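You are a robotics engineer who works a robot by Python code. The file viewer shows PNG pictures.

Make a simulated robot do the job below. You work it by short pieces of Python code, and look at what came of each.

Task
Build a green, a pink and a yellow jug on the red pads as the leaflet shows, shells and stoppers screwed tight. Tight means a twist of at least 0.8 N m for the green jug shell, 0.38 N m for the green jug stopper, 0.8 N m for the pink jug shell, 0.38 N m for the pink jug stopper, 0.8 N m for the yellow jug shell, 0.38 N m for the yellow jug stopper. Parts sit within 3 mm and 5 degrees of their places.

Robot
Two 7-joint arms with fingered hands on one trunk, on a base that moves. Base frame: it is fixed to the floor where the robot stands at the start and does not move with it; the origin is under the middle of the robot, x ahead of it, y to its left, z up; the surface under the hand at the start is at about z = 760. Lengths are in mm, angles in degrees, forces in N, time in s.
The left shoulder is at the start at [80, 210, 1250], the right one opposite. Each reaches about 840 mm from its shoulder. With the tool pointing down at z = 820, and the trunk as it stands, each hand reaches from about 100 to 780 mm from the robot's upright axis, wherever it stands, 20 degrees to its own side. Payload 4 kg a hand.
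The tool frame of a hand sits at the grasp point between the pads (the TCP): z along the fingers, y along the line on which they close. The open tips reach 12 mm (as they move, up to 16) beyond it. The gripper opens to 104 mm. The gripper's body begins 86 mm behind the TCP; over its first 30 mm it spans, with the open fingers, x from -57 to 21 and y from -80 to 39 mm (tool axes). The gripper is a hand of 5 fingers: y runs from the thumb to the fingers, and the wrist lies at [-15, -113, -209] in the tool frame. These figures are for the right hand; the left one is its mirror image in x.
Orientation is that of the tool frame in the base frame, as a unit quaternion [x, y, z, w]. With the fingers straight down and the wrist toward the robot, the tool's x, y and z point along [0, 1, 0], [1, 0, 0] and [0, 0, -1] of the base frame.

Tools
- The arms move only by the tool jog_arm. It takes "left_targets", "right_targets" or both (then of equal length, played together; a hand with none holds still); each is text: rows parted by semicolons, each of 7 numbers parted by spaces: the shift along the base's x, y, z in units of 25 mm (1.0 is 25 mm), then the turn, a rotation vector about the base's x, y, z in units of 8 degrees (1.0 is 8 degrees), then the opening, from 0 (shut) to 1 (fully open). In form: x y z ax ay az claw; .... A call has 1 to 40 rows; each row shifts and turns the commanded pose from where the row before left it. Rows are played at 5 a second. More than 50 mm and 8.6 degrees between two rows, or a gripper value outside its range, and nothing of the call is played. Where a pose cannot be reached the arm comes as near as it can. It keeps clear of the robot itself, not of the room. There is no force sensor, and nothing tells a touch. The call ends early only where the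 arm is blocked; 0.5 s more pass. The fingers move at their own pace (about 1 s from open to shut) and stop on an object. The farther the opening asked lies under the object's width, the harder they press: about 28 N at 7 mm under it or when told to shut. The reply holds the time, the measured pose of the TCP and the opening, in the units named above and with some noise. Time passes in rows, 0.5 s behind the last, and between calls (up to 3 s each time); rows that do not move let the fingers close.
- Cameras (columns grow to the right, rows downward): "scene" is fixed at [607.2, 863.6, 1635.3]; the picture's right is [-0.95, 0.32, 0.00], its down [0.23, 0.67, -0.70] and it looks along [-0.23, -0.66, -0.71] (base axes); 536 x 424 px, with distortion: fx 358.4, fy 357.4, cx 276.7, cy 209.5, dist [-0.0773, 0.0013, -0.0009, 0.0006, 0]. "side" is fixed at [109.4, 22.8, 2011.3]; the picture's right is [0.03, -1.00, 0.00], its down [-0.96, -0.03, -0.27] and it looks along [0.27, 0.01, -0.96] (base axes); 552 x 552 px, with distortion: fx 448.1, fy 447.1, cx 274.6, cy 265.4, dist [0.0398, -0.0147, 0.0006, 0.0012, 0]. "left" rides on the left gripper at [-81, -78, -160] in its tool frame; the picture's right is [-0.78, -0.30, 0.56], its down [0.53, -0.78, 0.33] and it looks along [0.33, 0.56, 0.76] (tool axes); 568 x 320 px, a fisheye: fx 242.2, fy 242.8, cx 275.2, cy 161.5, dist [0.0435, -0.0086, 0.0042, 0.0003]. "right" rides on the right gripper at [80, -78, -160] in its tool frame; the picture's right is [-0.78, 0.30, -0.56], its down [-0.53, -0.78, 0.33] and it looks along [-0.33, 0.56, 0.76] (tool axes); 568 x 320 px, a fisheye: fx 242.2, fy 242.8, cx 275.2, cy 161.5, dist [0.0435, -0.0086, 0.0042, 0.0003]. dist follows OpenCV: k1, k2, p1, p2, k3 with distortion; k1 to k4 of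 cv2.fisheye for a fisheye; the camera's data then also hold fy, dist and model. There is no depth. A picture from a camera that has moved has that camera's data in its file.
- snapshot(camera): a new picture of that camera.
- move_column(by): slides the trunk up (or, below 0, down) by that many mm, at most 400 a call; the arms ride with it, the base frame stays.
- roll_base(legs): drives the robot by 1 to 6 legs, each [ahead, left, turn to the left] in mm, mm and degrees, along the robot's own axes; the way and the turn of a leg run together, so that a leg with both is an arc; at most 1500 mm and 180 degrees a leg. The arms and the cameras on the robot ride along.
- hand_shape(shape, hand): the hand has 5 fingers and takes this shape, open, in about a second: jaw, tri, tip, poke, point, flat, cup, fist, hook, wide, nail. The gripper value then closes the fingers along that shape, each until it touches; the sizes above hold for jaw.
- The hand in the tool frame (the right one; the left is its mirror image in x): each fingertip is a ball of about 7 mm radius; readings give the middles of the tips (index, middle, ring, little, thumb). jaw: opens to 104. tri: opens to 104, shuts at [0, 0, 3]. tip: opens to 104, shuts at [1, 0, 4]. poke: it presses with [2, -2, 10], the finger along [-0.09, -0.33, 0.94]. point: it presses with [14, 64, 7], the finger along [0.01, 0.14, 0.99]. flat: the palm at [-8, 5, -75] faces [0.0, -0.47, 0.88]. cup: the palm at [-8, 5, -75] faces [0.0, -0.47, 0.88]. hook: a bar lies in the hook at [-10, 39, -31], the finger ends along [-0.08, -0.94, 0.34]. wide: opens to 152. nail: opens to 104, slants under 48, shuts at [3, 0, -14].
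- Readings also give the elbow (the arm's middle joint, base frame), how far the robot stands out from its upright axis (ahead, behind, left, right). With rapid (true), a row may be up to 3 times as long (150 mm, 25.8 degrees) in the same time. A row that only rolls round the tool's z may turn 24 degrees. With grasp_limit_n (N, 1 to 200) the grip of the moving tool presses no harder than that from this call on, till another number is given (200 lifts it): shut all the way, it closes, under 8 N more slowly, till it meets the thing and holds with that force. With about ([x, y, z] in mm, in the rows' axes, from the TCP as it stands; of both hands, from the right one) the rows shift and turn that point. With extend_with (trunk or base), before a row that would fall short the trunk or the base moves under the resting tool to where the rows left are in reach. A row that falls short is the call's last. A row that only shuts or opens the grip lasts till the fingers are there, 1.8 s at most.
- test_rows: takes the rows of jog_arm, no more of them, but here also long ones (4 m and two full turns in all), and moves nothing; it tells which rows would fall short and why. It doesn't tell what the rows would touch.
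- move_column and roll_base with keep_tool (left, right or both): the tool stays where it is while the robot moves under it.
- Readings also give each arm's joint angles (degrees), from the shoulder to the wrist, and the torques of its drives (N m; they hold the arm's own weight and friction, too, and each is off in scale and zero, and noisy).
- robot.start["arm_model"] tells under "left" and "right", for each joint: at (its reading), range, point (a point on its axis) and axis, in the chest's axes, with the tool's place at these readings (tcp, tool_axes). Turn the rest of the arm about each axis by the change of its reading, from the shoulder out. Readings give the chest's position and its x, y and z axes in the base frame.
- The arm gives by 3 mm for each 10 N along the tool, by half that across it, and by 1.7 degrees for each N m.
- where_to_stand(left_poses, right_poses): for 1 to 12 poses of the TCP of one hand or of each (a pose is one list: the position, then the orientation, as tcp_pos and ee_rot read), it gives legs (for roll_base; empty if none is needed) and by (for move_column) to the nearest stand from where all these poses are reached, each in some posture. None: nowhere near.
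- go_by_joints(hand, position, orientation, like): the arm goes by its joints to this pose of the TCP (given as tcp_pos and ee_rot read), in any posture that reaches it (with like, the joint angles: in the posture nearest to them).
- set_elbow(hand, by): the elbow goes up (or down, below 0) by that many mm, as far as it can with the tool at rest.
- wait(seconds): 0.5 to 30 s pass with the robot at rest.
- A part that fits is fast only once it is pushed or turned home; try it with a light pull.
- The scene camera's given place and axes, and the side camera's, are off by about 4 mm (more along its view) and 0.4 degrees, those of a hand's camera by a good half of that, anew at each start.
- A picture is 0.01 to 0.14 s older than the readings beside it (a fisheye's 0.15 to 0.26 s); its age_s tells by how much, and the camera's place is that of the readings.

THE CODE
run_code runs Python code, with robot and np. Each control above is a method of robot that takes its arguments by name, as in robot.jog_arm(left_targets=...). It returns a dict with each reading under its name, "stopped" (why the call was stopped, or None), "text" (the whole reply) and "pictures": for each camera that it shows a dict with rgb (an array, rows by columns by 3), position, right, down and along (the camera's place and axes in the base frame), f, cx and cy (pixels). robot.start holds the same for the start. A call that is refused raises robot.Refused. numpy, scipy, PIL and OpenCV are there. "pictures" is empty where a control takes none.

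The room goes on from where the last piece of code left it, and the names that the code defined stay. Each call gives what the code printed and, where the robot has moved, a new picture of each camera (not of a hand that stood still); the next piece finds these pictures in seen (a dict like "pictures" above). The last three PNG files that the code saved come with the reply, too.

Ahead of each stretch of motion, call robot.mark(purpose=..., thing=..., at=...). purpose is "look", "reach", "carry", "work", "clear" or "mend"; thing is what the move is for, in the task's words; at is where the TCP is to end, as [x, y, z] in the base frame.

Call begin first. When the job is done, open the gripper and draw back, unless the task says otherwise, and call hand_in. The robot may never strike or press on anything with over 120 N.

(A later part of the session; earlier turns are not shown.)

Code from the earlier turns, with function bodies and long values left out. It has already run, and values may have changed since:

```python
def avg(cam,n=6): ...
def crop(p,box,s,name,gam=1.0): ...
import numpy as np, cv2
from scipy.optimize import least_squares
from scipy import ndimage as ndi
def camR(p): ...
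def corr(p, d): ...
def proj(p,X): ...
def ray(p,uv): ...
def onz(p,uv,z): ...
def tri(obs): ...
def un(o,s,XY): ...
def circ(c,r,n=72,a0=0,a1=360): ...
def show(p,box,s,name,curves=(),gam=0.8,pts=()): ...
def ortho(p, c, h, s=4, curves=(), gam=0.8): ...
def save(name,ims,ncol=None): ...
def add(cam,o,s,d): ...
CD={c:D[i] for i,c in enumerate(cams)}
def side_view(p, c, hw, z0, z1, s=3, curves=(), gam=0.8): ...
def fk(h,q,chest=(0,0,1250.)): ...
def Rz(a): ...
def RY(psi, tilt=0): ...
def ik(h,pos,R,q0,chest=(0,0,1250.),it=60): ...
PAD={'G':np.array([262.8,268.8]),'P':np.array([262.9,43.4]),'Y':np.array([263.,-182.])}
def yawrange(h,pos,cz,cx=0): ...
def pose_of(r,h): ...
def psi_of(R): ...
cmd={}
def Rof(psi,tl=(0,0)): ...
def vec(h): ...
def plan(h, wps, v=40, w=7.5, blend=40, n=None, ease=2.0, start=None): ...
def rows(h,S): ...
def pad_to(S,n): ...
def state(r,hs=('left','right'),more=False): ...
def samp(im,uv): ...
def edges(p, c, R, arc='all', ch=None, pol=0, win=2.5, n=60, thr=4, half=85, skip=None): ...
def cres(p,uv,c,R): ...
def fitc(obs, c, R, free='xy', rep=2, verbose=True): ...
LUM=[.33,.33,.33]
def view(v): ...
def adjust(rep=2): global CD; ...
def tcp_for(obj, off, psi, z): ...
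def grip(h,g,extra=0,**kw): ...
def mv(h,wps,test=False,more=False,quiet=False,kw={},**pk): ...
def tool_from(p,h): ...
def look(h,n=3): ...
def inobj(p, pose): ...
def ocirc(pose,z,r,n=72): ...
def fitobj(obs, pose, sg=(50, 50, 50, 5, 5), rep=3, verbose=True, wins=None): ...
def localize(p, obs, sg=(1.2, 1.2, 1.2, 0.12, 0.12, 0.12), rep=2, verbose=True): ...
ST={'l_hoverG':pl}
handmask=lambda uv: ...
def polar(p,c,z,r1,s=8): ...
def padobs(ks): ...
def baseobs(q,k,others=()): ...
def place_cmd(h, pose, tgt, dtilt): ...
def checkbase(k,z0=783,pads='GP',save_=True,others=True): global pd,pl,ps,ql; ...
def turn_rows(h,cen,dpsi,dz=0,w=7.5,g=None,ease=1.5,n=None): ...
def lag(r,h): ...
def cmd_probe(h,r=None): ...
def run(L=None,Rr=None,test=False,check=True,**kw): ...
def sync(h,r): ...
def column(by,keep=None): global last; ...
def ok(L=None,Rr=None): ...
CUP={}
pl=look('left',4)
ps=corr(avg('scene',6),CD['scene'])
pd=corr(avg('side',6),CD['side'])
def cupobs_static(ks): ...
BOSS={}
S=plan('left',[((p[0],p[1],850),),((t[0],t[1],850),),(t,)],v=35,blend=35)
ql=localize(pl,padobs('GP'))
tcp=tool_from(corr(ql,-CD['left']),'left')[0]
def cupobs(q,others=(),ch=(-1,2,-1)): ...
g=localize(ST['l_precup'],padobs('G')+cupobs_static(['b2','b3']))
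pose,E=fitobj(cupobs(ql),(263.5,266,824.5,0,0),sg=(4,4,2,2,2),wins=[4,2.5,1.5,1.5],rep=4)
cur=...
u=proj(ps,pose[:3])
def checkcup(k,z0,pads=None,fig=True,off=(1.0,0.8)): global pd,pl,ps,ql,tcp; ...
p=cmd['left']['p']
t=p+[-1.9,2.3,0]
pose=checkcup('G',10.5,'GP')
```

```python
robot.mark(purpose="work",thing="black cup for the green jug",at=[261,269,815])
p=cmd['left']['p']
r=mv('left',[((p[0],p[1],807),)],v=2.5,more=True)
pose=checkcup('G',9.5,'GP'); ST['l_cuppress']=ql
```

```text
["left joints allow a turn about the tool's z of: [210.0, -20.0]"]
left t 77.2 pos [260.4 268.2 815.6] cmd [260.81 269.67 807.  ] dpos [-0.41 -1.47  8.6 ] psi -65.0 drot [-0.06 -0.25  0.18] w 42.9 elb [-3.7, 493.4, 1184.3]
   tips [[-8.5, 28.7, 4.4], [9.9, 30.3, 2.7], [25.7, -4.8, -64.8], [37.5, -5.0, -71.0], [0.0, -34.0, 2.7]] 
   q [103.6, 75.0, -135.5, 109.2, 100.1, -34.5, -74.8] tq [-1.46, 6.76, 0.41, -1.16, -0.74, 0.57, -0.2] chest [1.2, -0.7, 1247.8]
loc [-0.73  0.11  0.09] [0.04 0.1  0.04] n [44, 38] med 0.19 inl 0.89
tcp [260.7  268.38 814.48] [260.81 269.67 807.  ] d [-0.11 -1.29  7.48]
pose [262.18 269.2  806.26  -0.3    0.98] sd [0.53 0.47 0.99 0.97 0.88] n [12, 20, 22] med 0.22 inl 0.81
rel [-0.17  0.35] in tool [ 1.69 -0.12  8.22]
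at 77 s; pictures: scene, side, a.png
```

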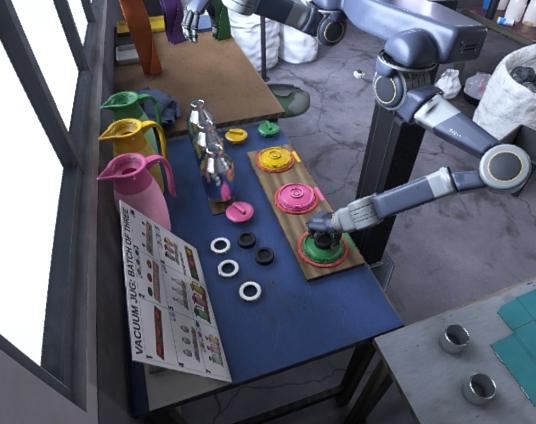

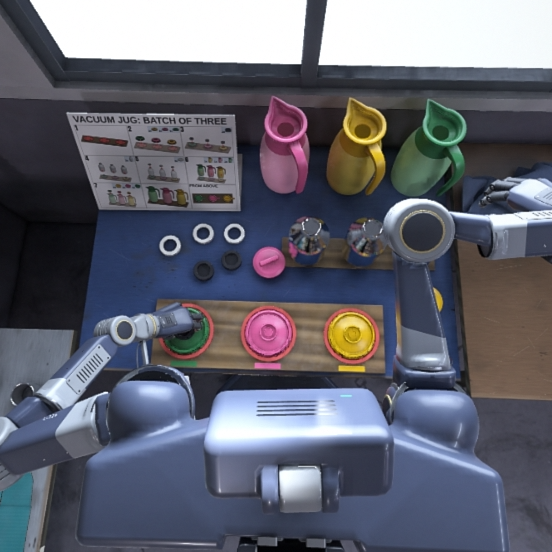

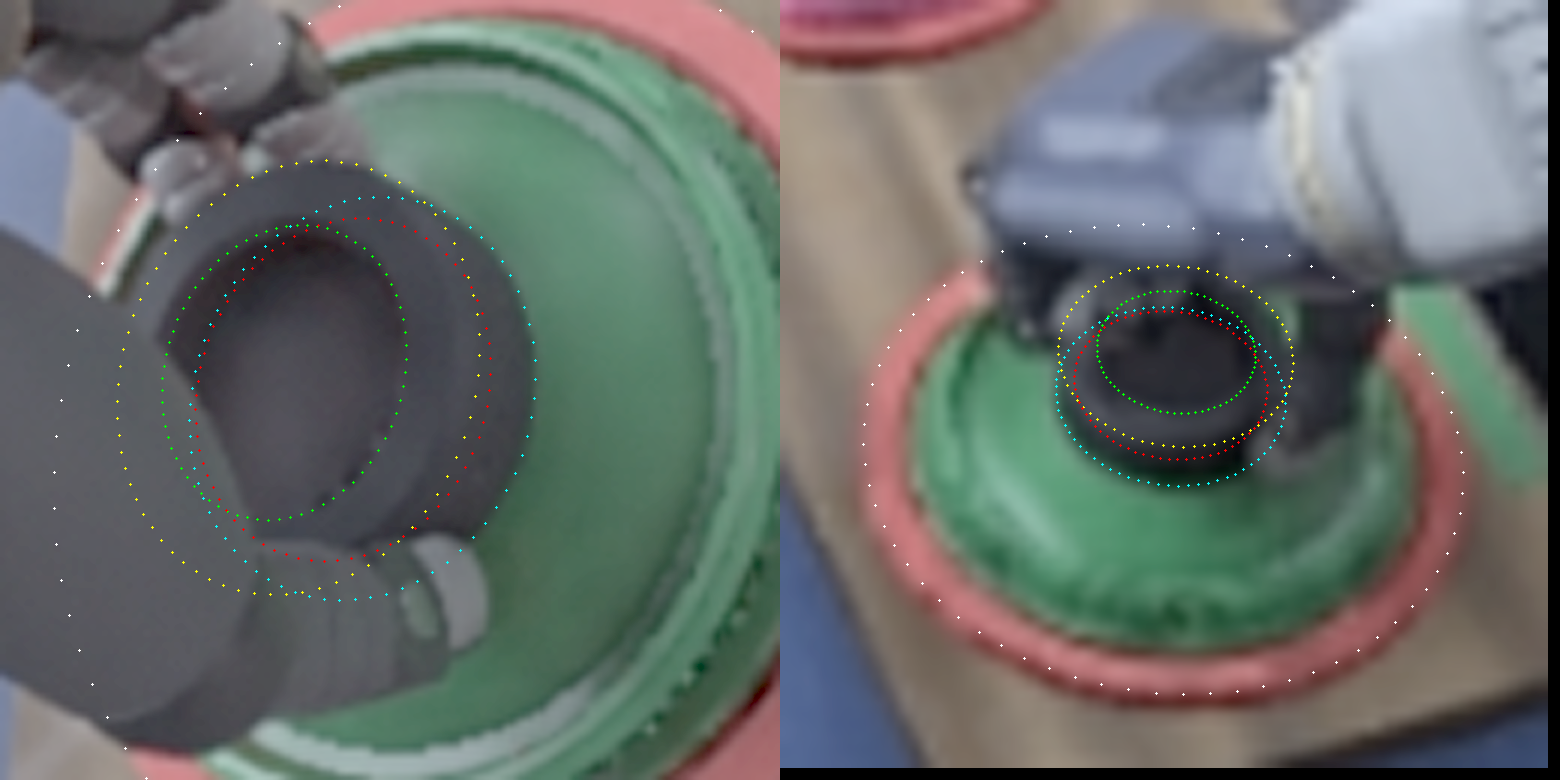

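```python
p=cmd['left']['p']
r=mv('left',[((p[0],p[1],818.5),)],v=5,more=True)
pose=checkcup('G',9.5,'GP',fig=False)
def baseobs2(q,k):
    ch={'G':[-1,1,0],'P':[0,-1,1],'Y':[0,1,-1]}[k]
    return [(q,2.6,63.8,dict(arc='near',ch=ch,pol=-1,half=75,n=90,thr=6)),(q,16,60.5,dict(arc=(-130,-95),ch=ch,pol=-1,n=120))]
for q in [ST['l_cuppress'],ql]:
    fitobj(baseobs2(q,'G'),(*BOSS['G'][:2],783,0,0),sg=(.2,.2,3,.3,.3),wins=[3,2,1.5])
cur=[circ((*BOSS['G'][:2],785.5),63.8),circ((*BOSS['G'][:2],807),28.3),circ((*PAD['G'],786),75)]
save('a.png',[show(q,(230,120,400,300),5,None,cur,0.6) for q in [ST['l_cuppress'],ql]])
```

```text
["left joints allow a turn about the tool's z of: [210.0, -20.0]"]
left t 78.5 pos [260.7 270.  818. ] cmd [260.81 269.67 818.5 ] dpos [-0.11  0.33 -0.5 ] psi -65.0 drot [0.22 0.05 0.41] w 42.1 elb [-3.1, 492.3, 1186.1]
   tips [[-9.3, 29.7, 4.0], [9.1, 31.2, 4.1], [25.7, -4.8, -64.8], [37.5, -5.0, -71.0], [0.0, -34.0, 2.7]] 
   q [103.8, 75.9, -135.0, 110.1, 100.0, -34.9, -74.2] tq [-0.18, 9.28, 4.05, 3.05, 0.23, 0.4, -0.05] chest [2.3, 1.0, 1247.3]
loc [ 0.64  1.22 -1.21] [-0.03  0.06  0.07] n [40, 37] med 0.16 inl 0.94
tcp [260.83 270.06 818.  ] [260.81 269.67 818.5 ] d [ 0.02  0.39 -0.5 ]
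pose [262.35 270.66 808.62  -0.26   0.53] sd [0.49 0.42 0.91 0.91 0.81] n [12, 18, 23] med 0.20 inl 0.83
rel [0.   1.81] in tool [1.63 0.1  9.37]
pose [262.46 268.99 781.79   0.06   0.03] sd [0.14 0.13 0.83 0.29 0.29] n [29, 11] med 0.23 inl 0.80
pose [262.51 269.11 783.1    0.01   0.08] sd [0.17 0.18 1.03 0.3  0.3 ] n [33, 12] med 0.80 inl 0.38
at 79 s; pictures: scene, left, side, a.png
```

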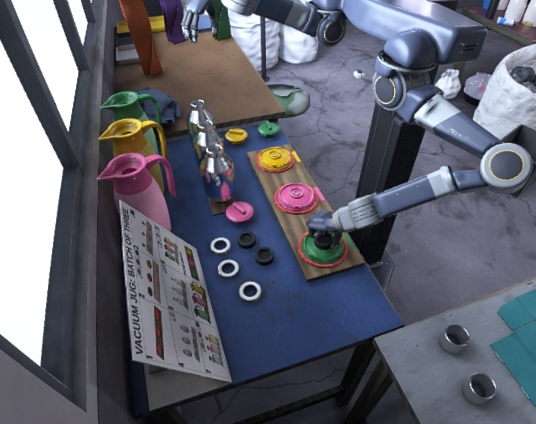

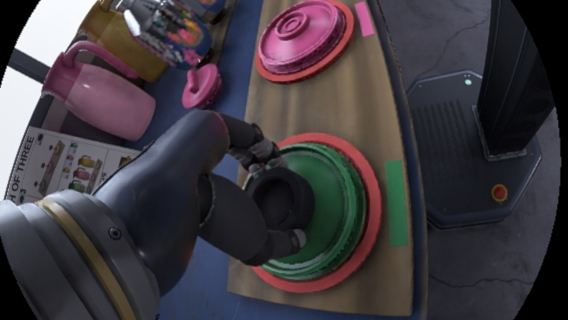

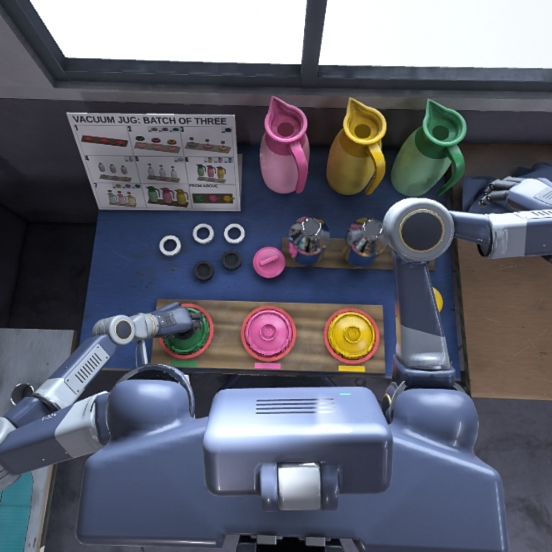

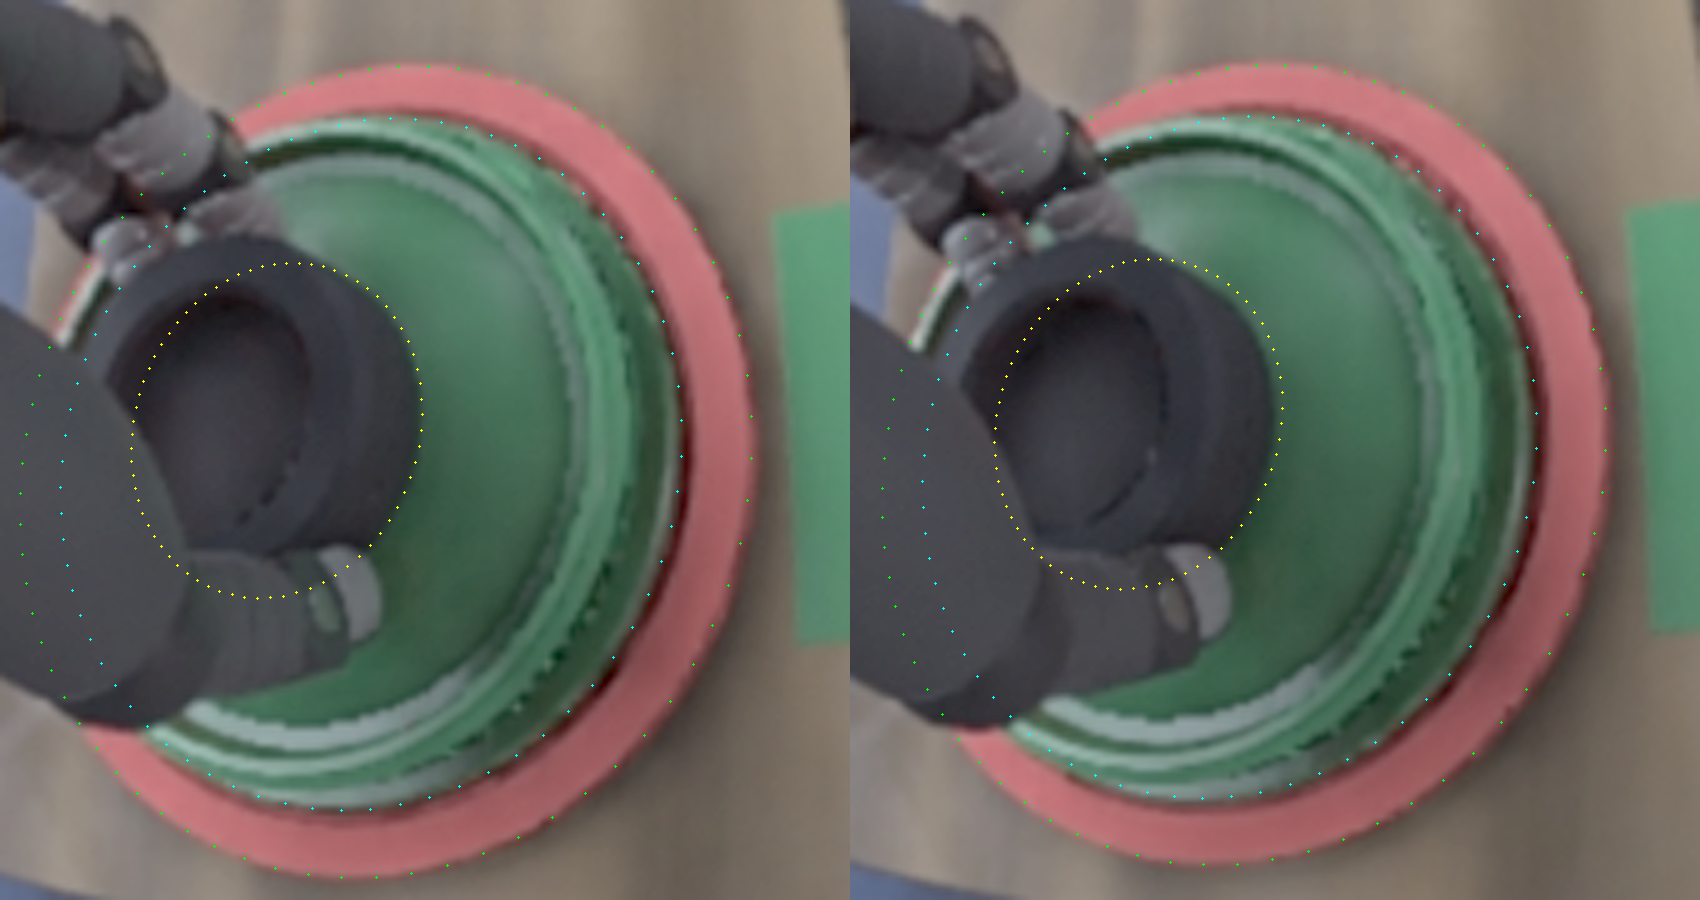

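```python
def reg(a,b,mask):
    # similarity transform from picture a to b over a mask
    A=cv2.GaussianBlur(a['f32'][...,1].astype(np.float32),(0,0),.8); B=cv2.GaussianBlur(b['f32'][...,1].astype(np.float32),(0,0),.8)
    ys,xs=np.nonzero(mask); c=np.array([xs.mean(),ys.mean()]); d=np.c_[xs,ys]-c
    def f(v):
        q=c+d*(1+v[2]/100)+v[:2]; return ndi.map_coordinates(B,[q[:,1],q[:,0]],order=1)*v[3]+v[4]-A[ys,xs]
    s=least_squares(f,[0,0,0,1,0],loss='soft_l1',f_scale=3,diff_step=None,x_scale=[1,1,1,.1,5]); return c,s.x
def annulus(q,c,r0,r1,z,excl=True):
    yy,xx=np.mgrid[:320,:568]; X=onz(q,np.stack([xx,yy],-1).astype(float),z); rr=np.hypot(X[...,0]-c[0],X[...,1]-c[1])
    m=(rr>r0)&(rr<r1)&(xx>283)&(xx<450)
    m&=~((xx<310)&(yy>222)&(yy<262)); return m
a=ST['l_cuppress']
for nm,r0,r1,z in [('cup',12,31,815),('base',44,60,798),('pad',71,80,786)]:
    print(nm,*reg(a,ql,annulus(a,PAD['G'],r0,r1,z)))
for q in [a,ql]:
    fitobj(baseobs2(q,'G'),(*BOSS['G'][:2],783,0,0),sg=(3,3,3,1,1),wins=[3,2,1.5])
```

```text
cup [297.64 196.11] [ 0.19  0.   -0.    0.93  2.78]
base [326.23 208.41] [ 0.26 -0.41 -0.4   1.04 -1.57]
pad [347.62 216.05] [ 0.63 -1.98  0.09  0.98  1.32]
pose [262.63 269.12 781.48   0.82   0.25] sd [0.24 0.17 0.81 0.76 0.9 ] n [33, 11] med 0.23 inl 0.89
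pose [263.14 270.13 783.15   0.21   0.24] sd [0.24 0.17 0.76 0.74 0.88] n [36, 9] med 0.15 inl 0.91
at 79 s; pictures: none, as the robot has not moved
```

```python
p=cmd['left']['p']
robot.mark(purpose="clear",thing="black cup for the green jug",at=[261,269,850])
S=plan('left',[((p[0],p[1]-0.7,813),)],v=3,ease=1); s=S[-1].copy(); s[4]=0.74
r=run(np.r_[S,[s]],quiet=True)
t=tcp_for(CUP['b2'],(0.8,0.3),-105,774.5)
robot.mark(purpose="reach",thing="black cup for the pink jug",at=t.tolist())
p=cmd['left']['p']
S=plan('left',[((p[0],p[1],862),),((t[0],t[1],850),-105),((t[0],t[1],792),)],v=40,blend=30)
S=np.r_[S,plan('left',[(t,)],v=12,start=S[-1],ease=1)]
r=run(S,more=True)
pl=look('left'); ql=localize(pl,padobs('GP')); tcp=tool_from(corr(ql,-CD['left']),'left')[0]; print(tcp)
pose,E=fitobj(cupobs(ql),(*CUP['b2'],761.5,0,0),sg=(4,4,.5,.3,.3),wins=[3,2.5,1.5,1.5],rep=4); print('in tool',RY(-105).T@(pose[:3]-tcp))
pd=corr(avg('side',4),CD['side']); ps=corr(avg('scene',4),CD['scene'])
cur=[circ((*BOSS['G'][:2],806+17),28.5),circ((*BOSS['G'][:2],807),28.3),circ((*PAD['G'],786),75),circ((*PAD['G'],785),63.8)]
save('a.png',[show(ps,(290,215,355,275),10,None,cur),show(pd,(150,297,220,365),10,None,cur)])
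```

```text
["left joints allow a turn about the tool's z of: [210.0, -20.0]"]
["left joints allow a turn about the tool's z of: [100.0, -50.0]"]
left t 84.6 pos [435.2 235.4 774.6] cmd [435.47 236.14 774.5 ] dpos [-0.27 -0.74  0.1 ] psi -105.0 drot [0.24 0.08 0.05] w 75.8 elb [229.0, 441.5, 1123.5]
   tips [[-9.3, 45.2, 3.8], [8.3, 44.6, 3.2], [24.8, -7.2, -55.6], [36.0, -7.7, -62.5], [0.1, -47.0, 3.2]] 
   q [53.1, 64.3, -110.7, 62.2, 115.5, -65.3, -106.3] tq [-0.28, 12.62, 4.44, 1.86, 0.63, -0.13, 0.05] chest [3.6, 0.7, 1250.3]
loc [ 0.43  0.97 -0.95] [ 0.01 -0.03  0.03] n [29, 22] med 0.13 inl 0.90
[436.02 235.89 772.88]
pose [436.17 236.35 761.52   0.04   0.06] sd [0.3  0.28 0.46 0.29 0.29] n [4, 15, 24] med 0.45 inl 0.65
in tool [ 0.03 -0.48 11.36]
at 85 s; pictures: scene, left, side, a.png
```

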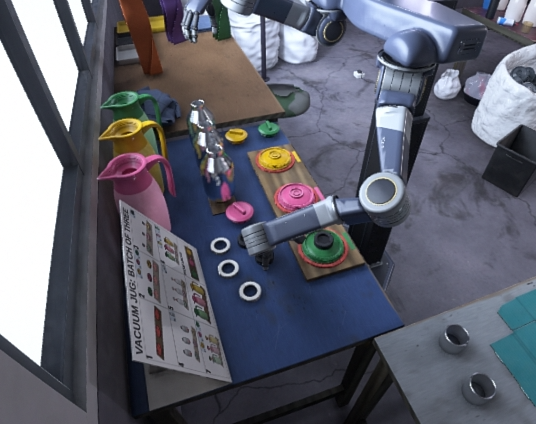

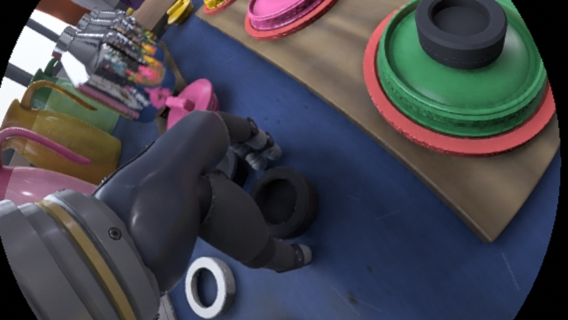

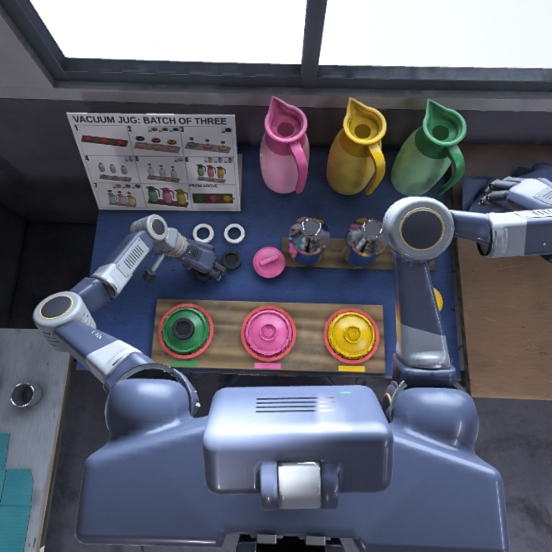

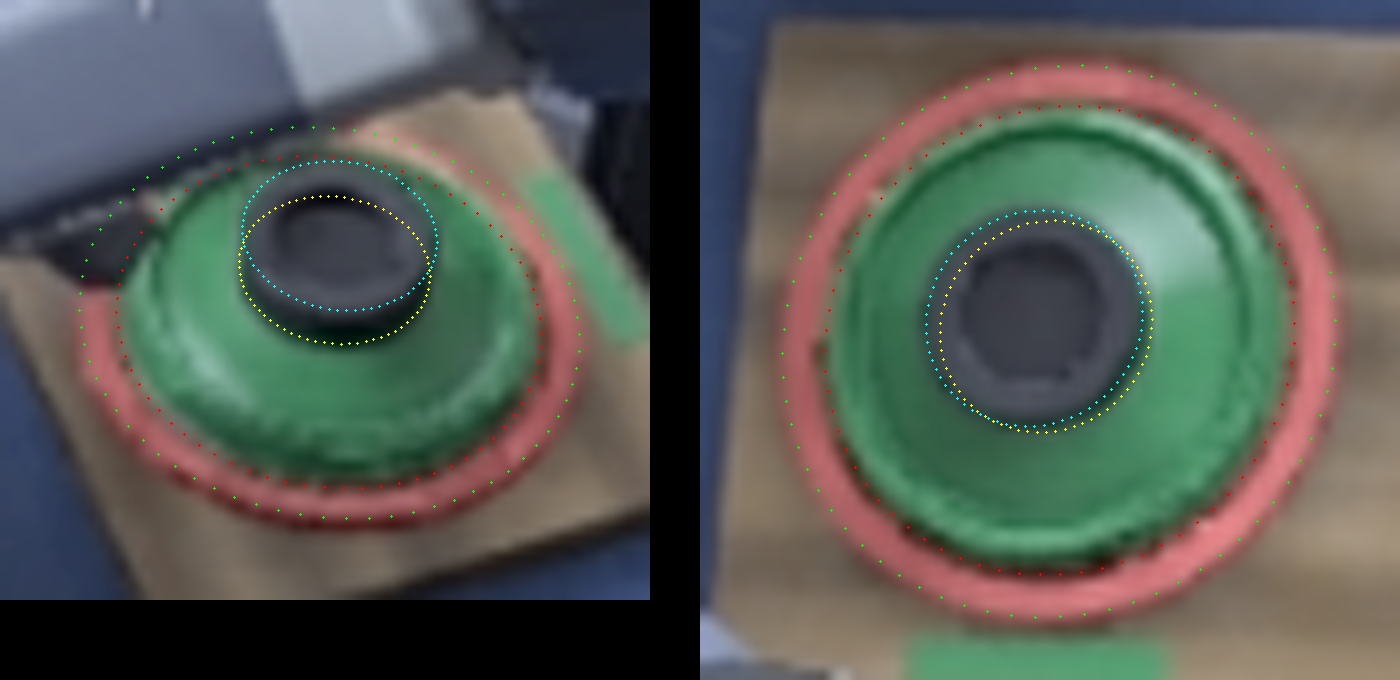

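```python
ST['l_b2']=ql
r=grip('left',0.3,more=True)
p=cmd['left']['p'].copy()
t=tcp_for(BOSS['P'],(1.0,0.5),-100,833)
robot.mark(purpose="carry",thing="black cup for the pink jug",at=[float(t[0]),float(t[1]),818])
S=plan('left',[((p[0],p[1],850),),((t[0],t[1],850),-100),(t,)],v=38,blend=35)
r=run(S,more=True)
pose=checkcup('P',12,'P')
show(ST['l_b2'],(355,0,560,165),6,'b.png',[circ((*PAD['G'],786),75),circ((*PAD['G'],784.5),63.8),circ((*PAD['G'],807),28.3),circ((*PAD['G'],824),19.3)],0.7)
```

```text
["left joints allow a turn about the tool's z of: [100.0, -50.0]"]
left t 85.9 pos [435.3 235.7 774.4] cmd [435.47 236.14 774.5 ] dpos [-0.17 -0.44 -0.1 ] psi -105.0 drot [0.24 0.08 0.05] w 44.6 elb [229.0, 441.5, 1123.5]
   tips [[-9.2, 31.6, 4.5], [9.3, 32.0, 4.1], [25.0, -6.8, -61.3], [35.1, -7.8, -67.6], [0.5, -33.3, 2.7]] 
   q [53.1, 64.3, -110.7, 62.2, 115.5, -65.3, -106.3] tq [-0.46, 12.04, 4.36, 1.91, 0.7, -0.16, 0.0] chest [3.6, 0.7, 1250.2]
["left joints allow a turn about the tool's z of: [210.0, -140.0]"]
left t 88.6 pos [261.4  45.2 835.1] cmd [261.92  44.65 833.  ] dpos [-0.52  0.55  2.1 ] psi -100.0 drot [ 0.35  0.08 -0.1 ] w 43.7 elb [259.9, 432.5, 1152.6]
   tips [[-8.7, 29.8, 3.2], [8.3, 31.6, 3.5], [24.8, -5.9, -65.4], [37.2, -5.8, -70.7], [0.5, -33.3, 2.7]] 
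   q [47.6, 68.8, -127.9, 112.2, 75.0, -33.8, -35.1] tq [-1.13, 7.37, 3.94, 3.44, 0.2, 0.86, -0.08] chest [3.2, 0.5, 1250.0]
loc [ 0.54 -0.   -0.02] [-0.02  0.    0.  ] n [42] med 0.12 inl 1.00
tcp [262.35  43.61 834.62] [261.92  44.65 833.  ] d [ 0.42 -1.04  1.62]
pose [262.43  42.6  822.84   0.07  -0.76] sd [0.34 0.59 0.85 0.82 1.07] n [17, 20, 17] med 0.23 inl 0.78
rel [-0.4  -1.38] in tool [ 0.25  0.98 11.77]
at 89 s; pictures: scene, left, side, a.png, b.png
```

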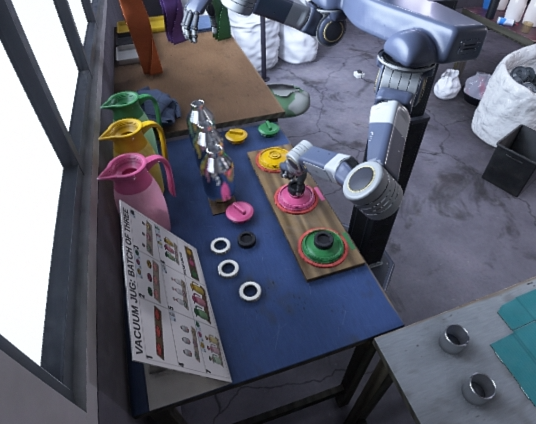

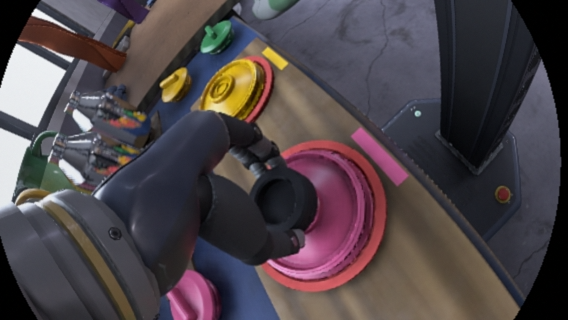

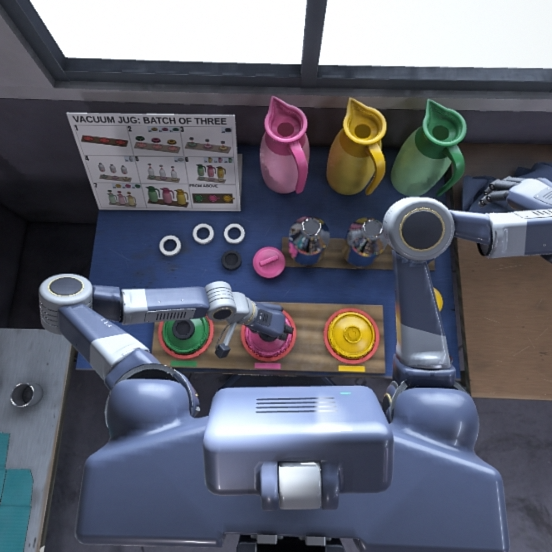

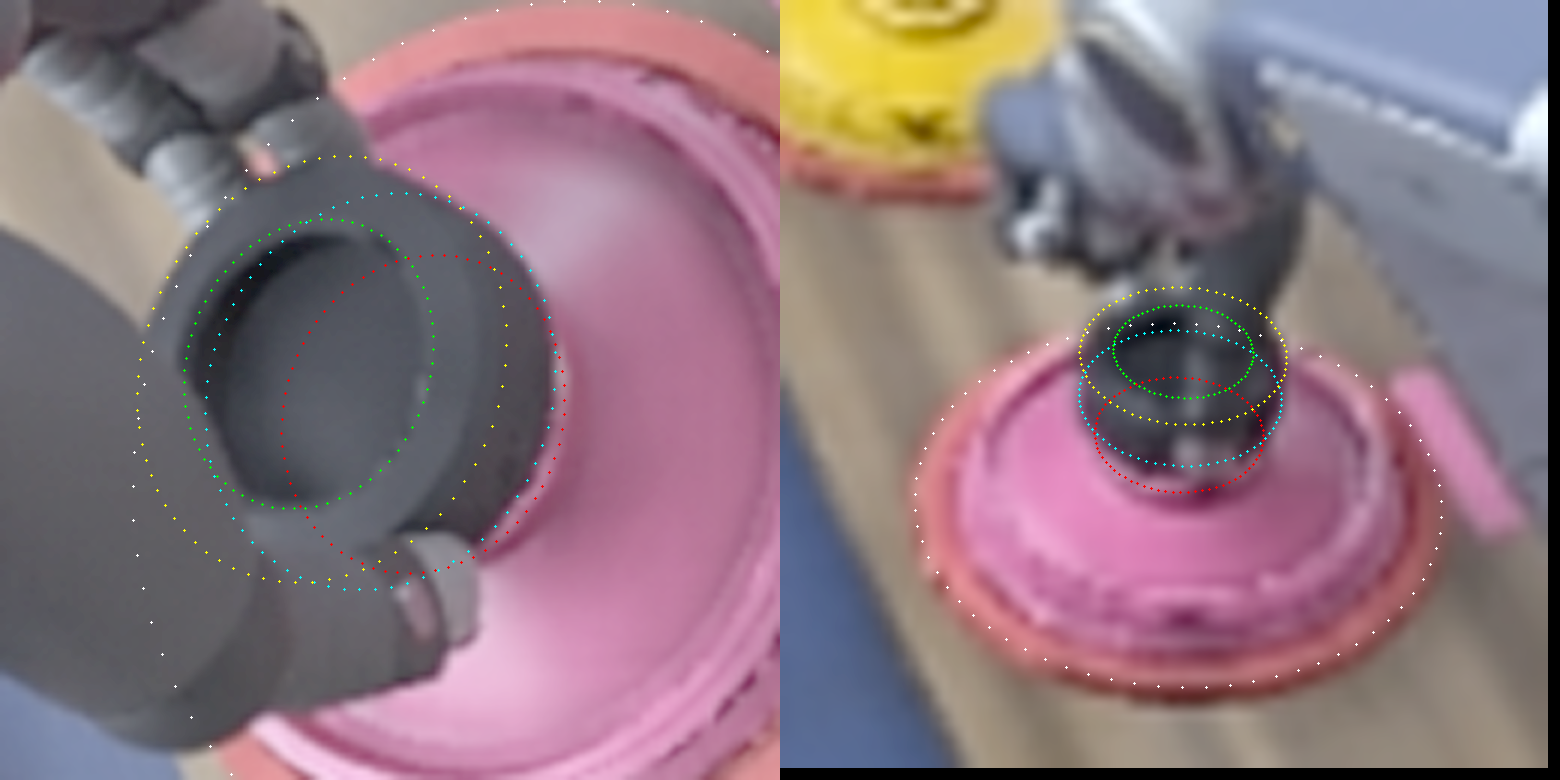

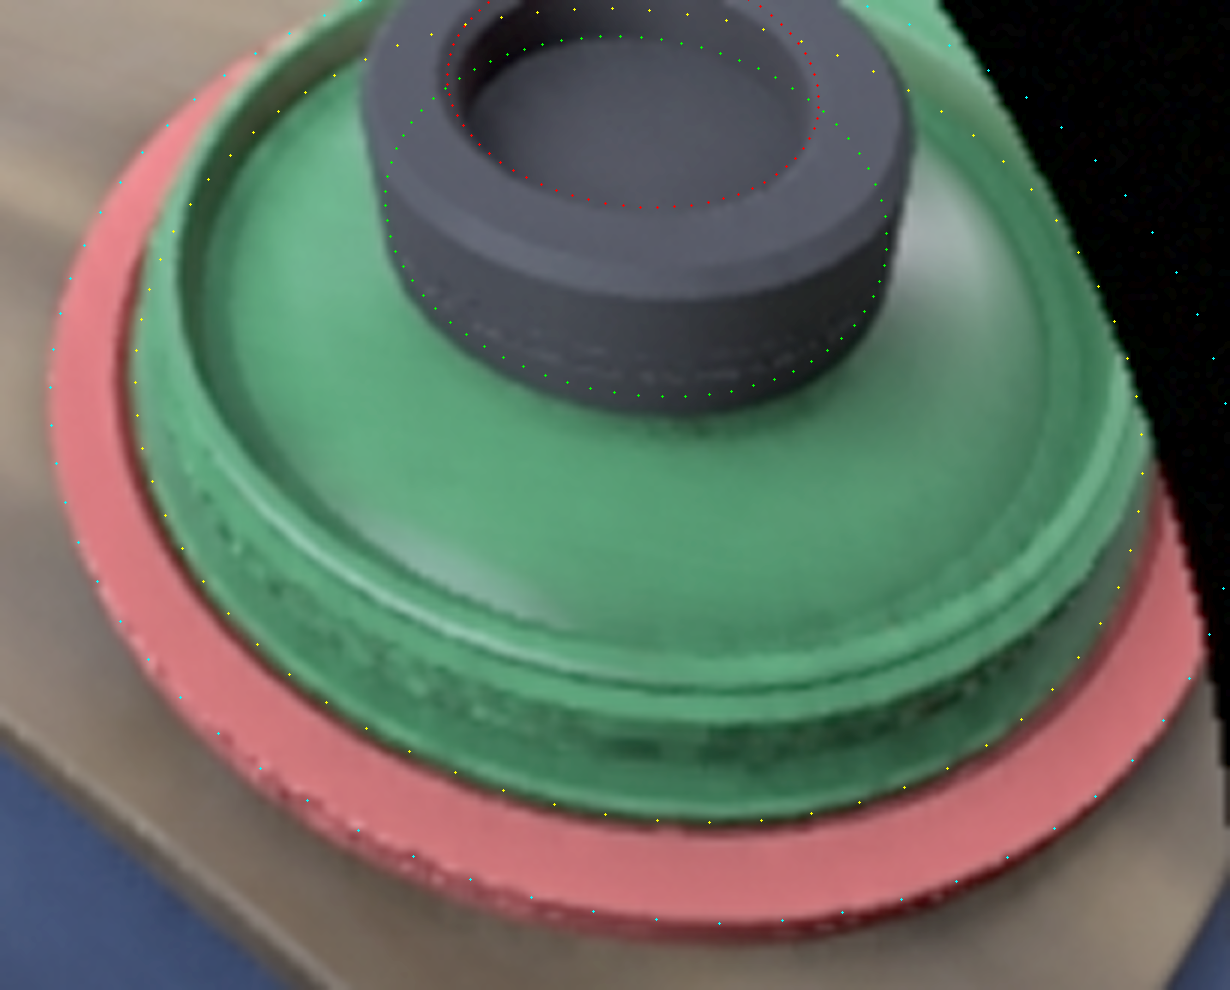

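```python
def seat_cup(k,shift,zc,pads):
    global pose
    p=cmd['left']['p']; t=p+[shift[0],shift[1],0]
    S=plan('left',[((t[0],t[1],zc+9),),((t[0],t[1],zc-7.5),)],v=4,blend=2)
    r=run(S,more=True); pose=checkcup(k,11,pads,fig=False); a=ql
    if pose[2]>808: print('NOT HOME'); return
    r=mv('left',[((t[0],t[1],zc+2.7),)],v=5,more=True); pose=checkcup(k,11,pads,fig=False)
    for nm,r0,r1,z in [('cup',12,31,815),('base',44,60,798),('pad',71,80,786)]:
        print(nm,*reg(a,ql,annulus(a,PAD[k],r0,r1,z)))
    cur=[circ((*BOSS[k][:2],785.5),63.8),circ((*BOSS[k][:2],806),28.3),circ((*PAD[k],786),75)]
    save('a.png',[show(q,(230,120,400,300),4,None,cur,0.6) for q in [a,ql]])
seat_cup('P',(0.3,1.2),816,'P')
```

```text
["left joints allow a turn about the tool's z of: [210.0, -50.0]"]
left t 90.8 pos [262.3  44.8 816.8] cmd [262.22  45.85 808.5 ] dpos [ 0.08 -1.05  8.3 ] psi -100.0 drot [0.   0.   0.13] w 43.9 elb [260.3, 426.2, 1143.9]
   tips [[-8.7, 29.8, 3.2], [8.2, 31.2, 2.9], [24.4, -3.7, -65.4], [37.2, -5.8, -70.7], [0.2, -34.5, 2.6]] 
   q [47.6, 66.7, -130.2, 109.1, 74.7, -31.5, -37.1] tq [-0.68, 6.82, -0.28, -1.27, -0.69, -0.26, -0.24] chest [1.4, 0.1, 1249.5]
loc [ 0.58 -0.19  0.82] [-0.01 -0.01  0.  ] n [42] med 0.17 inl 0.95
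tcp [262.46  44.09 816.23] [262.22  45.85 808.5 ] d [ 0.24 -1.76  7.73]
pose [262.75  43.57 804.86   1.76   0.22] sd [0.35 0.61 0.82 1.01 1.02] n [14, 18, 33] med 0.40 inl 0.71
rel [-0.07 -0.41] in tool [ 0.38  0.46 11.38]
["left joints allow a turn about the tool's z of: [210.0, -50.0]"]
left t 92.0 pos [262.1  45.5 818.4] cmd [262.22  45.85 818.7 ] dpos [-0.12 -0.35 -0.3 ] psi -100.0 drot [ 0.33 -0.14  0.02] w 43.5 elb [259.0, 427.2, 1146.1]
   tips [[-8.7, 29.8, 3.2], [7.9, 31.4, 3.8], [24.4, -3.7, -65.4], [37.2, -5.8, -70.7], [-0.6, -34.5, 3.9]] 
   q [47.7, 67.1, -129.8, 109.7, 74.5, -32.2, -36.6] tq [-0.38, 8.14, 4.07, 3.78, 0.2, 0.74, 0.01] chest [3.0, -0.6, 1250.8]
loc [ 0.6   0.02 -1.48] [-0.03  0.04 -0.01] n [44] med 0.13 inl 1.00
tcp [262.7   44.43 818.4 ] [262.22  45.85 818.7 ] d [ 0.48 -1.42 -0.3 ]
pose [262.38  44.11 806.93   0.13   0.22] sd [0.34 0.57 0.85 0.81 0.98] n [15, 19, 29] med 0.38 inl 0.78
rel [-0.44  0.13] in tool [-0.26  0.37 11.47]
cup [299.7  195.02] [ 0.05 -0.45  1.11  1.01 -0.12]
base [328.08 207.23] [ 0.35 -0.09 -0.24  0.97  2.58]
pad [348.8  215.23] [ 0.09 -0.09 -0.02  0.99  1.04]
at 92 s; pictures: scene, left, side, a.png
```

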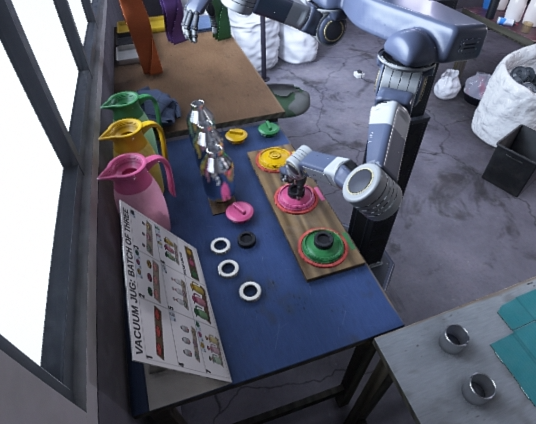

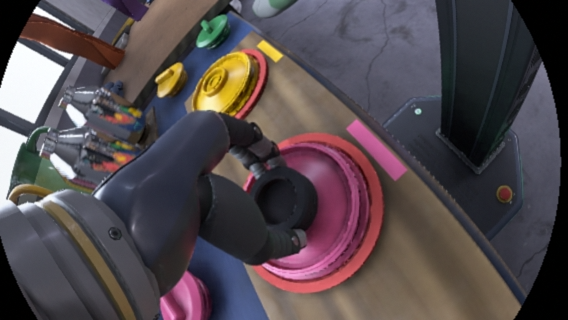

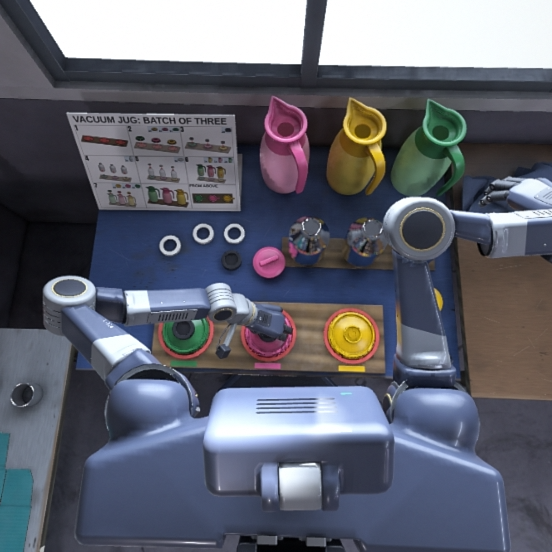

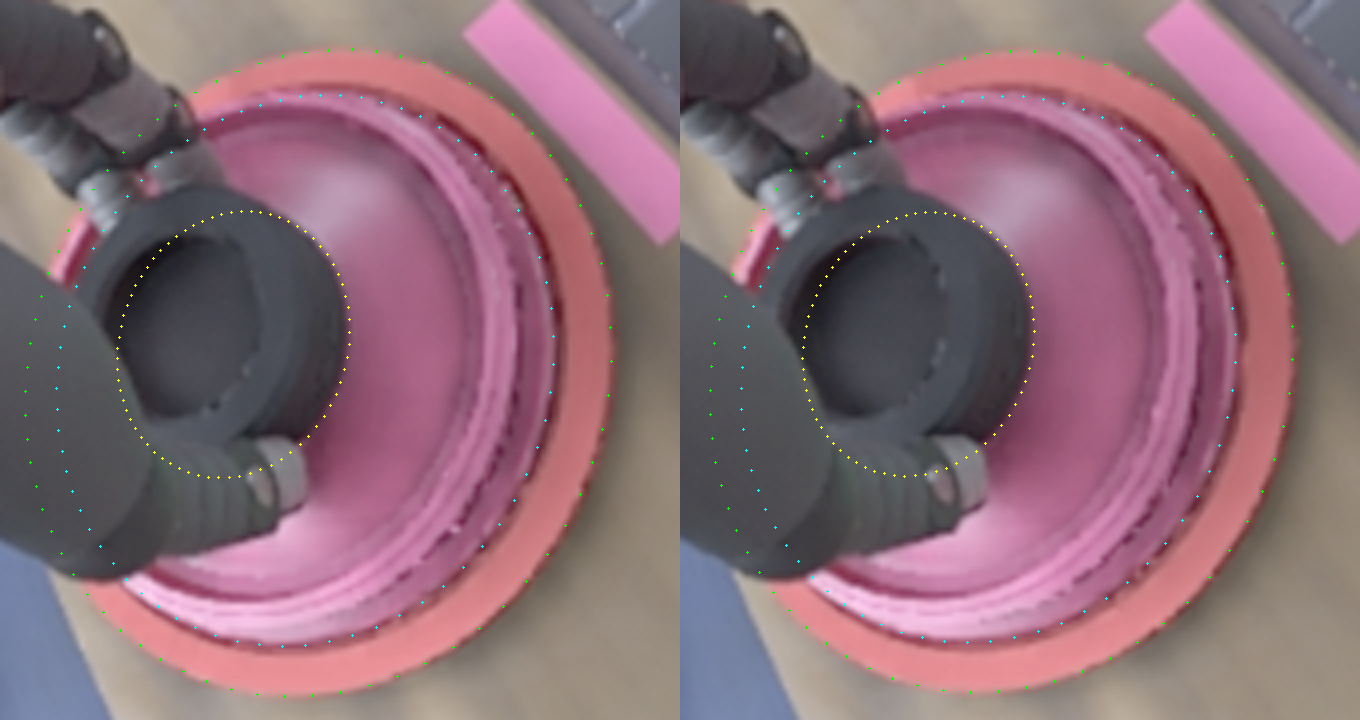

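```python
a=ql; p=cmd['left']['p']
r=mv('left',[((p[0],p[1],821.7),)],v=3,more=True); pose=checkcup('P',11.5,'P',fig=False)
def cmp3(a,b,k):
    for nm,r0,r1,z in [('cup',12,31,815),('base',44,60,798),('pad',71,80,786)]:
        print(nm,*reg(a,b,annulus(a,PAD[k],r0,r1,z)))
    for q in (a,b): fitobj(baseobs2(q,k),(*BOSS[k][:2],783,0,0),sg=(3,3,3,1,1),wins=[3,2,1.5])
    cur=[circ((*BOSS[k][:2],785.5),63.8),circ((*BOSS[k][:2],806),28.3),circ((*PAD[k],786),75)]
    save('a.png',[show(q,(230,120,400,300),4,None,cur,0.6) for q in [a,b]])
cmp3(a,ql,'P')
```

```text
["left joints allow a turn about the tool's z of: [210.0, -50.0]"]
left t 92.7 pos [262.3  45.9 822.5] cmd [262.22  45.85 821.7 ] dpos [0.08 0.05 0.8 ] psi -100.0 drot [ 0.34 -0.03  0.02] w 43.5 elb [258.2, 429.5, 1145.8]
   tips [[-8.7, 29.8, 3.2], [7.9, 31.4, 3.8], [24.4, -3.7, -65.4], [37.2, -5.8, -70.7], [-0.6, -34.5, 3.9]] 
   q [47.8, 67.4, -129.5, 110.1, 74.7, -32.5, -36.5] tq [-0.19, 8.13, 4.14, 4.01, 0.24, 0.75, 0.04] chest [3.4, -0.5, 1251.0]
loc [ 1.24  0.9  -0.27] [-0.07  0.01  0.01] n [44] med 0.12 inl 1.00
tcp [263.27  45.08 820.8 ] [262.22  45.85 821.7 ] d [ 1.05 -0.77 -0.9 ]
pose [263.19  44.58 808.76   0.54   0.64] sd [0.37 0.54 0.86 0.83 1.12] n [13, 20, 30] med 0.40 inl 0.68
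rel [0.37 0.6 ] in tool [ 0.01  0.51 12.03]
cup [300.57 194.98] [0.   0.03 0.01 0.98 0.87]
base [328.61 206.81] [ 0.27  0.01 -0.48  1.02 -1.91]
pad [348.75 214.62] [ 0.04 -0.11 -0.    0.97  0.94]
pose [262.7   43.57 781.58   0.9   -0.34] sd [0.24 0.24 0.74 0.67 0.89] n [36, 8] med 0.19 inl 0.93
pose [263.17  43.89 781.97   1.08  -0.17] sd [0.24 0.24 0.77 0.66 0.88] n [35, 8] med 0.14 inl 0.93
at 93 s; pictures: scene, side, a.png
```

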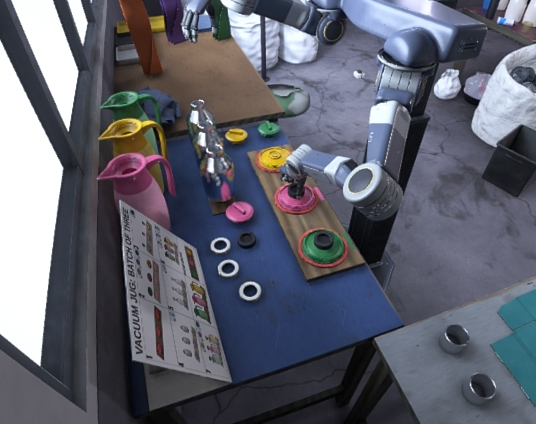

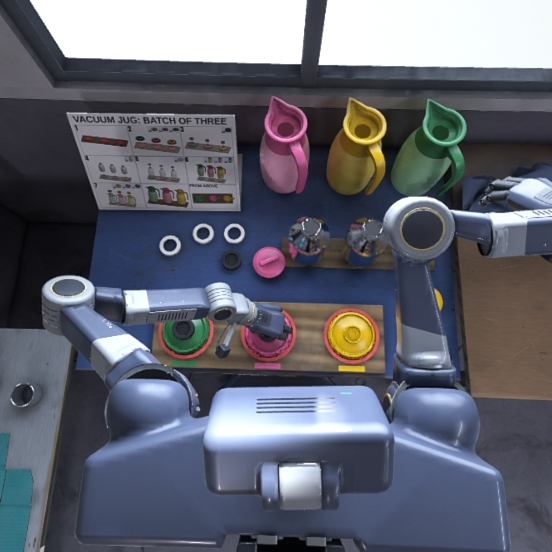

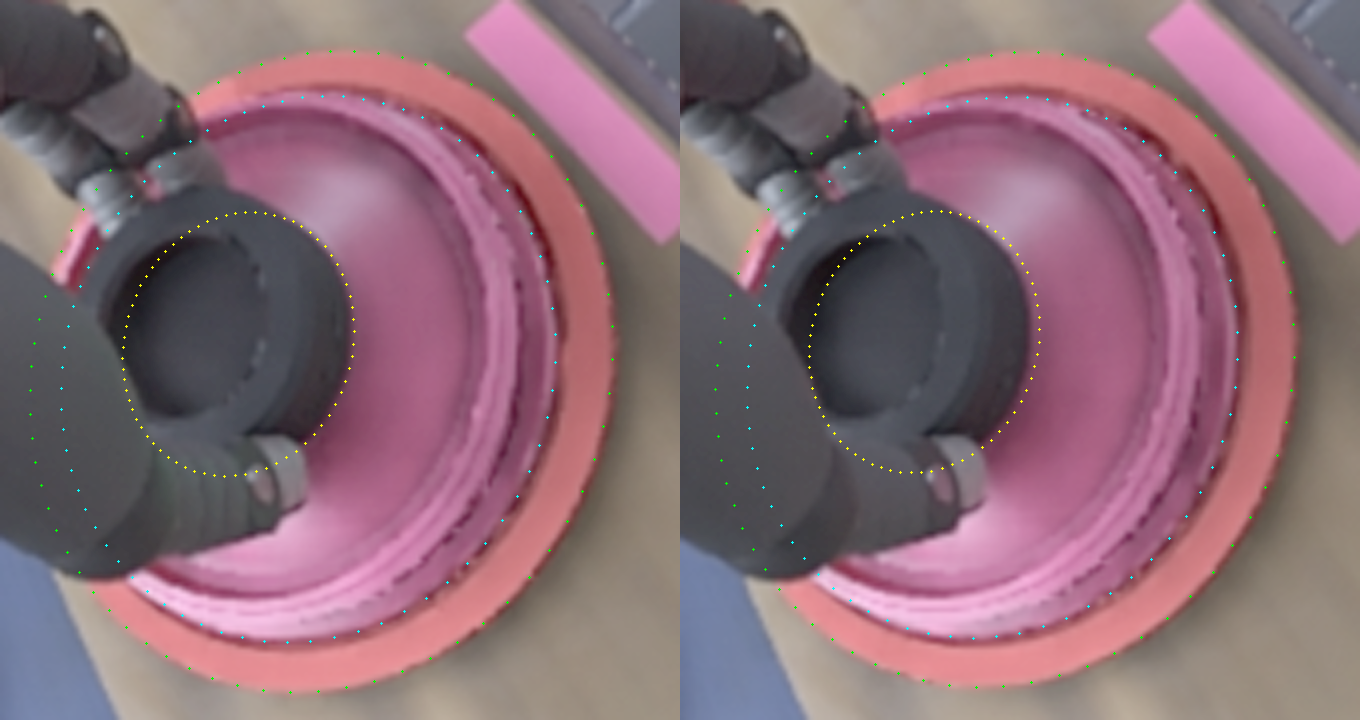

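```python
robot.mark(purpose="work",thing="black cup for the pink jug",at=[262,45,816])
p=cmd['left']['p']
S=plan('left',[((p[0]-0.3,p[1]-0.3,828),)],v=5,ease=1)
S=np.r_[S,plan('left',[((p[0]-0.3,p[1]-0.3,803),)],v=4,start=S[-1])]
r=run(S,more=True); pose=checkcup('P',11,'P',fig=False); a=ql
r=mv('left',[((p[0]-0.3,p[1]-0.3,820.5),)],v=5,more=True); pose=checkcup('P',11,'P',fig=False)
cmp3(a,ql,'P')
```

```text
["left joints allow a turn about the tool's z of: [210.0, -50.0]"]
left t 95.4 pos [262.3  41.5 813.9] cmd [261.92  45.55 803.  ] dpos [ 0.38 -4.05 10.9 ] psi -100.0 drot [-0.12 -0.1   0.24] w 43.7 elb [257.1, 425.9, 1141.1]
   tips [[-9.1, 27.9, 3.2], [9.0, 29.5, 3.1], [24.4, -3.7, -65.4], [37.2, -5.8, -70.7], [-0.5, -35.3, 2.7]] 
   q [47.6, 66.1, -130.1, 108.6, 74.5, -31.6, -37.4] tq [-1.51, 5.55, -1.86, -3.08, -0.88, -0.52, -0.31] chest [2.3, 1.1, 1250.2]
loc [0.36 0.59 0.73] [-0.02  0.01 -0.  ] n [42] med 0.12 inl 0.98
tcp [262.65  43.21 814.11] [261.92  45.55 803.  ] d [ 0.73 -2.34 11.11]
pose [263.74  43.13 803.84   1.11  -0.17] sd [0.34 0.6  0.8  1.   1.05] n [10, 19, 30] med 0.36 inl 0.75
rel [ 0.92 -0.85] in tool [ 1.08 -0.11 10.27]
["left joints allow a turn about the tool's z of: [220.0, -50.0]"]
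left t 97.6 pos [261.8  44.4 819.9] cmd [261.92  45.55 820.5 ] dpos [-0.12 -1.15 -0.6 ] psi -100.0 drot [ 0.34 -0.03  0.13] w 43.2 elb [257.9, 428.5, 1147.5]
   tips [[-9.4, 28.2, 3.6], [9.3, 29.3, 4.1], [24.4, -3.7, -65.4], [37.2, -5.8, -70.7], [-1.5, -34.1, 3.4]] 
   q [47.5, 67.4, -130.0, 109.7, 74.7, -31.8, -36.6] tq [-0.38, 7.68, 3.95, 3.42, 0.27, 0.74, -0.09] chest [3.4, 0.1, 1251.0]
loc [0.38 1.02 1.69] [-0.03  0.01 -0.  ] n [44] med 0.15 inl 1.00
tcp [262.94  44.99 820.37] [261.92  45.55 820.5 ] d [ 1.01 -0.56 -0.13]
pose [263.4   46.01 809.05   3.     1.89] sd [0.34 0.63 0.84 1.04 1.01] n [5, 18, 40] med 0.33 inl 0.65
rel [0.58 2.03] in tool [ 0.28 -1.09 11.32]
cup [299.4  195.04] [ 0.2  -0.64  0.31  1.07 -1.26]
base [328.05 207.79] [ 1.14 -0.12 -2.32  1.04  0.42]
pad [349.29 215.29] [-0.17 -0.45 -0.09  0.99  1.26]
pose [263.03  43.8  782.02   1.48  -0.22] sd [0.25 0.26 0.77 0.64 0.87] n [35, 8] med 0.22 inl 0.93
pose [263.43  43.82 781.35   1.08  -0.1 ] sd [0.24 0.23 0.73 0.66 0.87] n [32, 8] med 0.13 inl 0.95
at 98 s; pictures: scene, side, a.png
```

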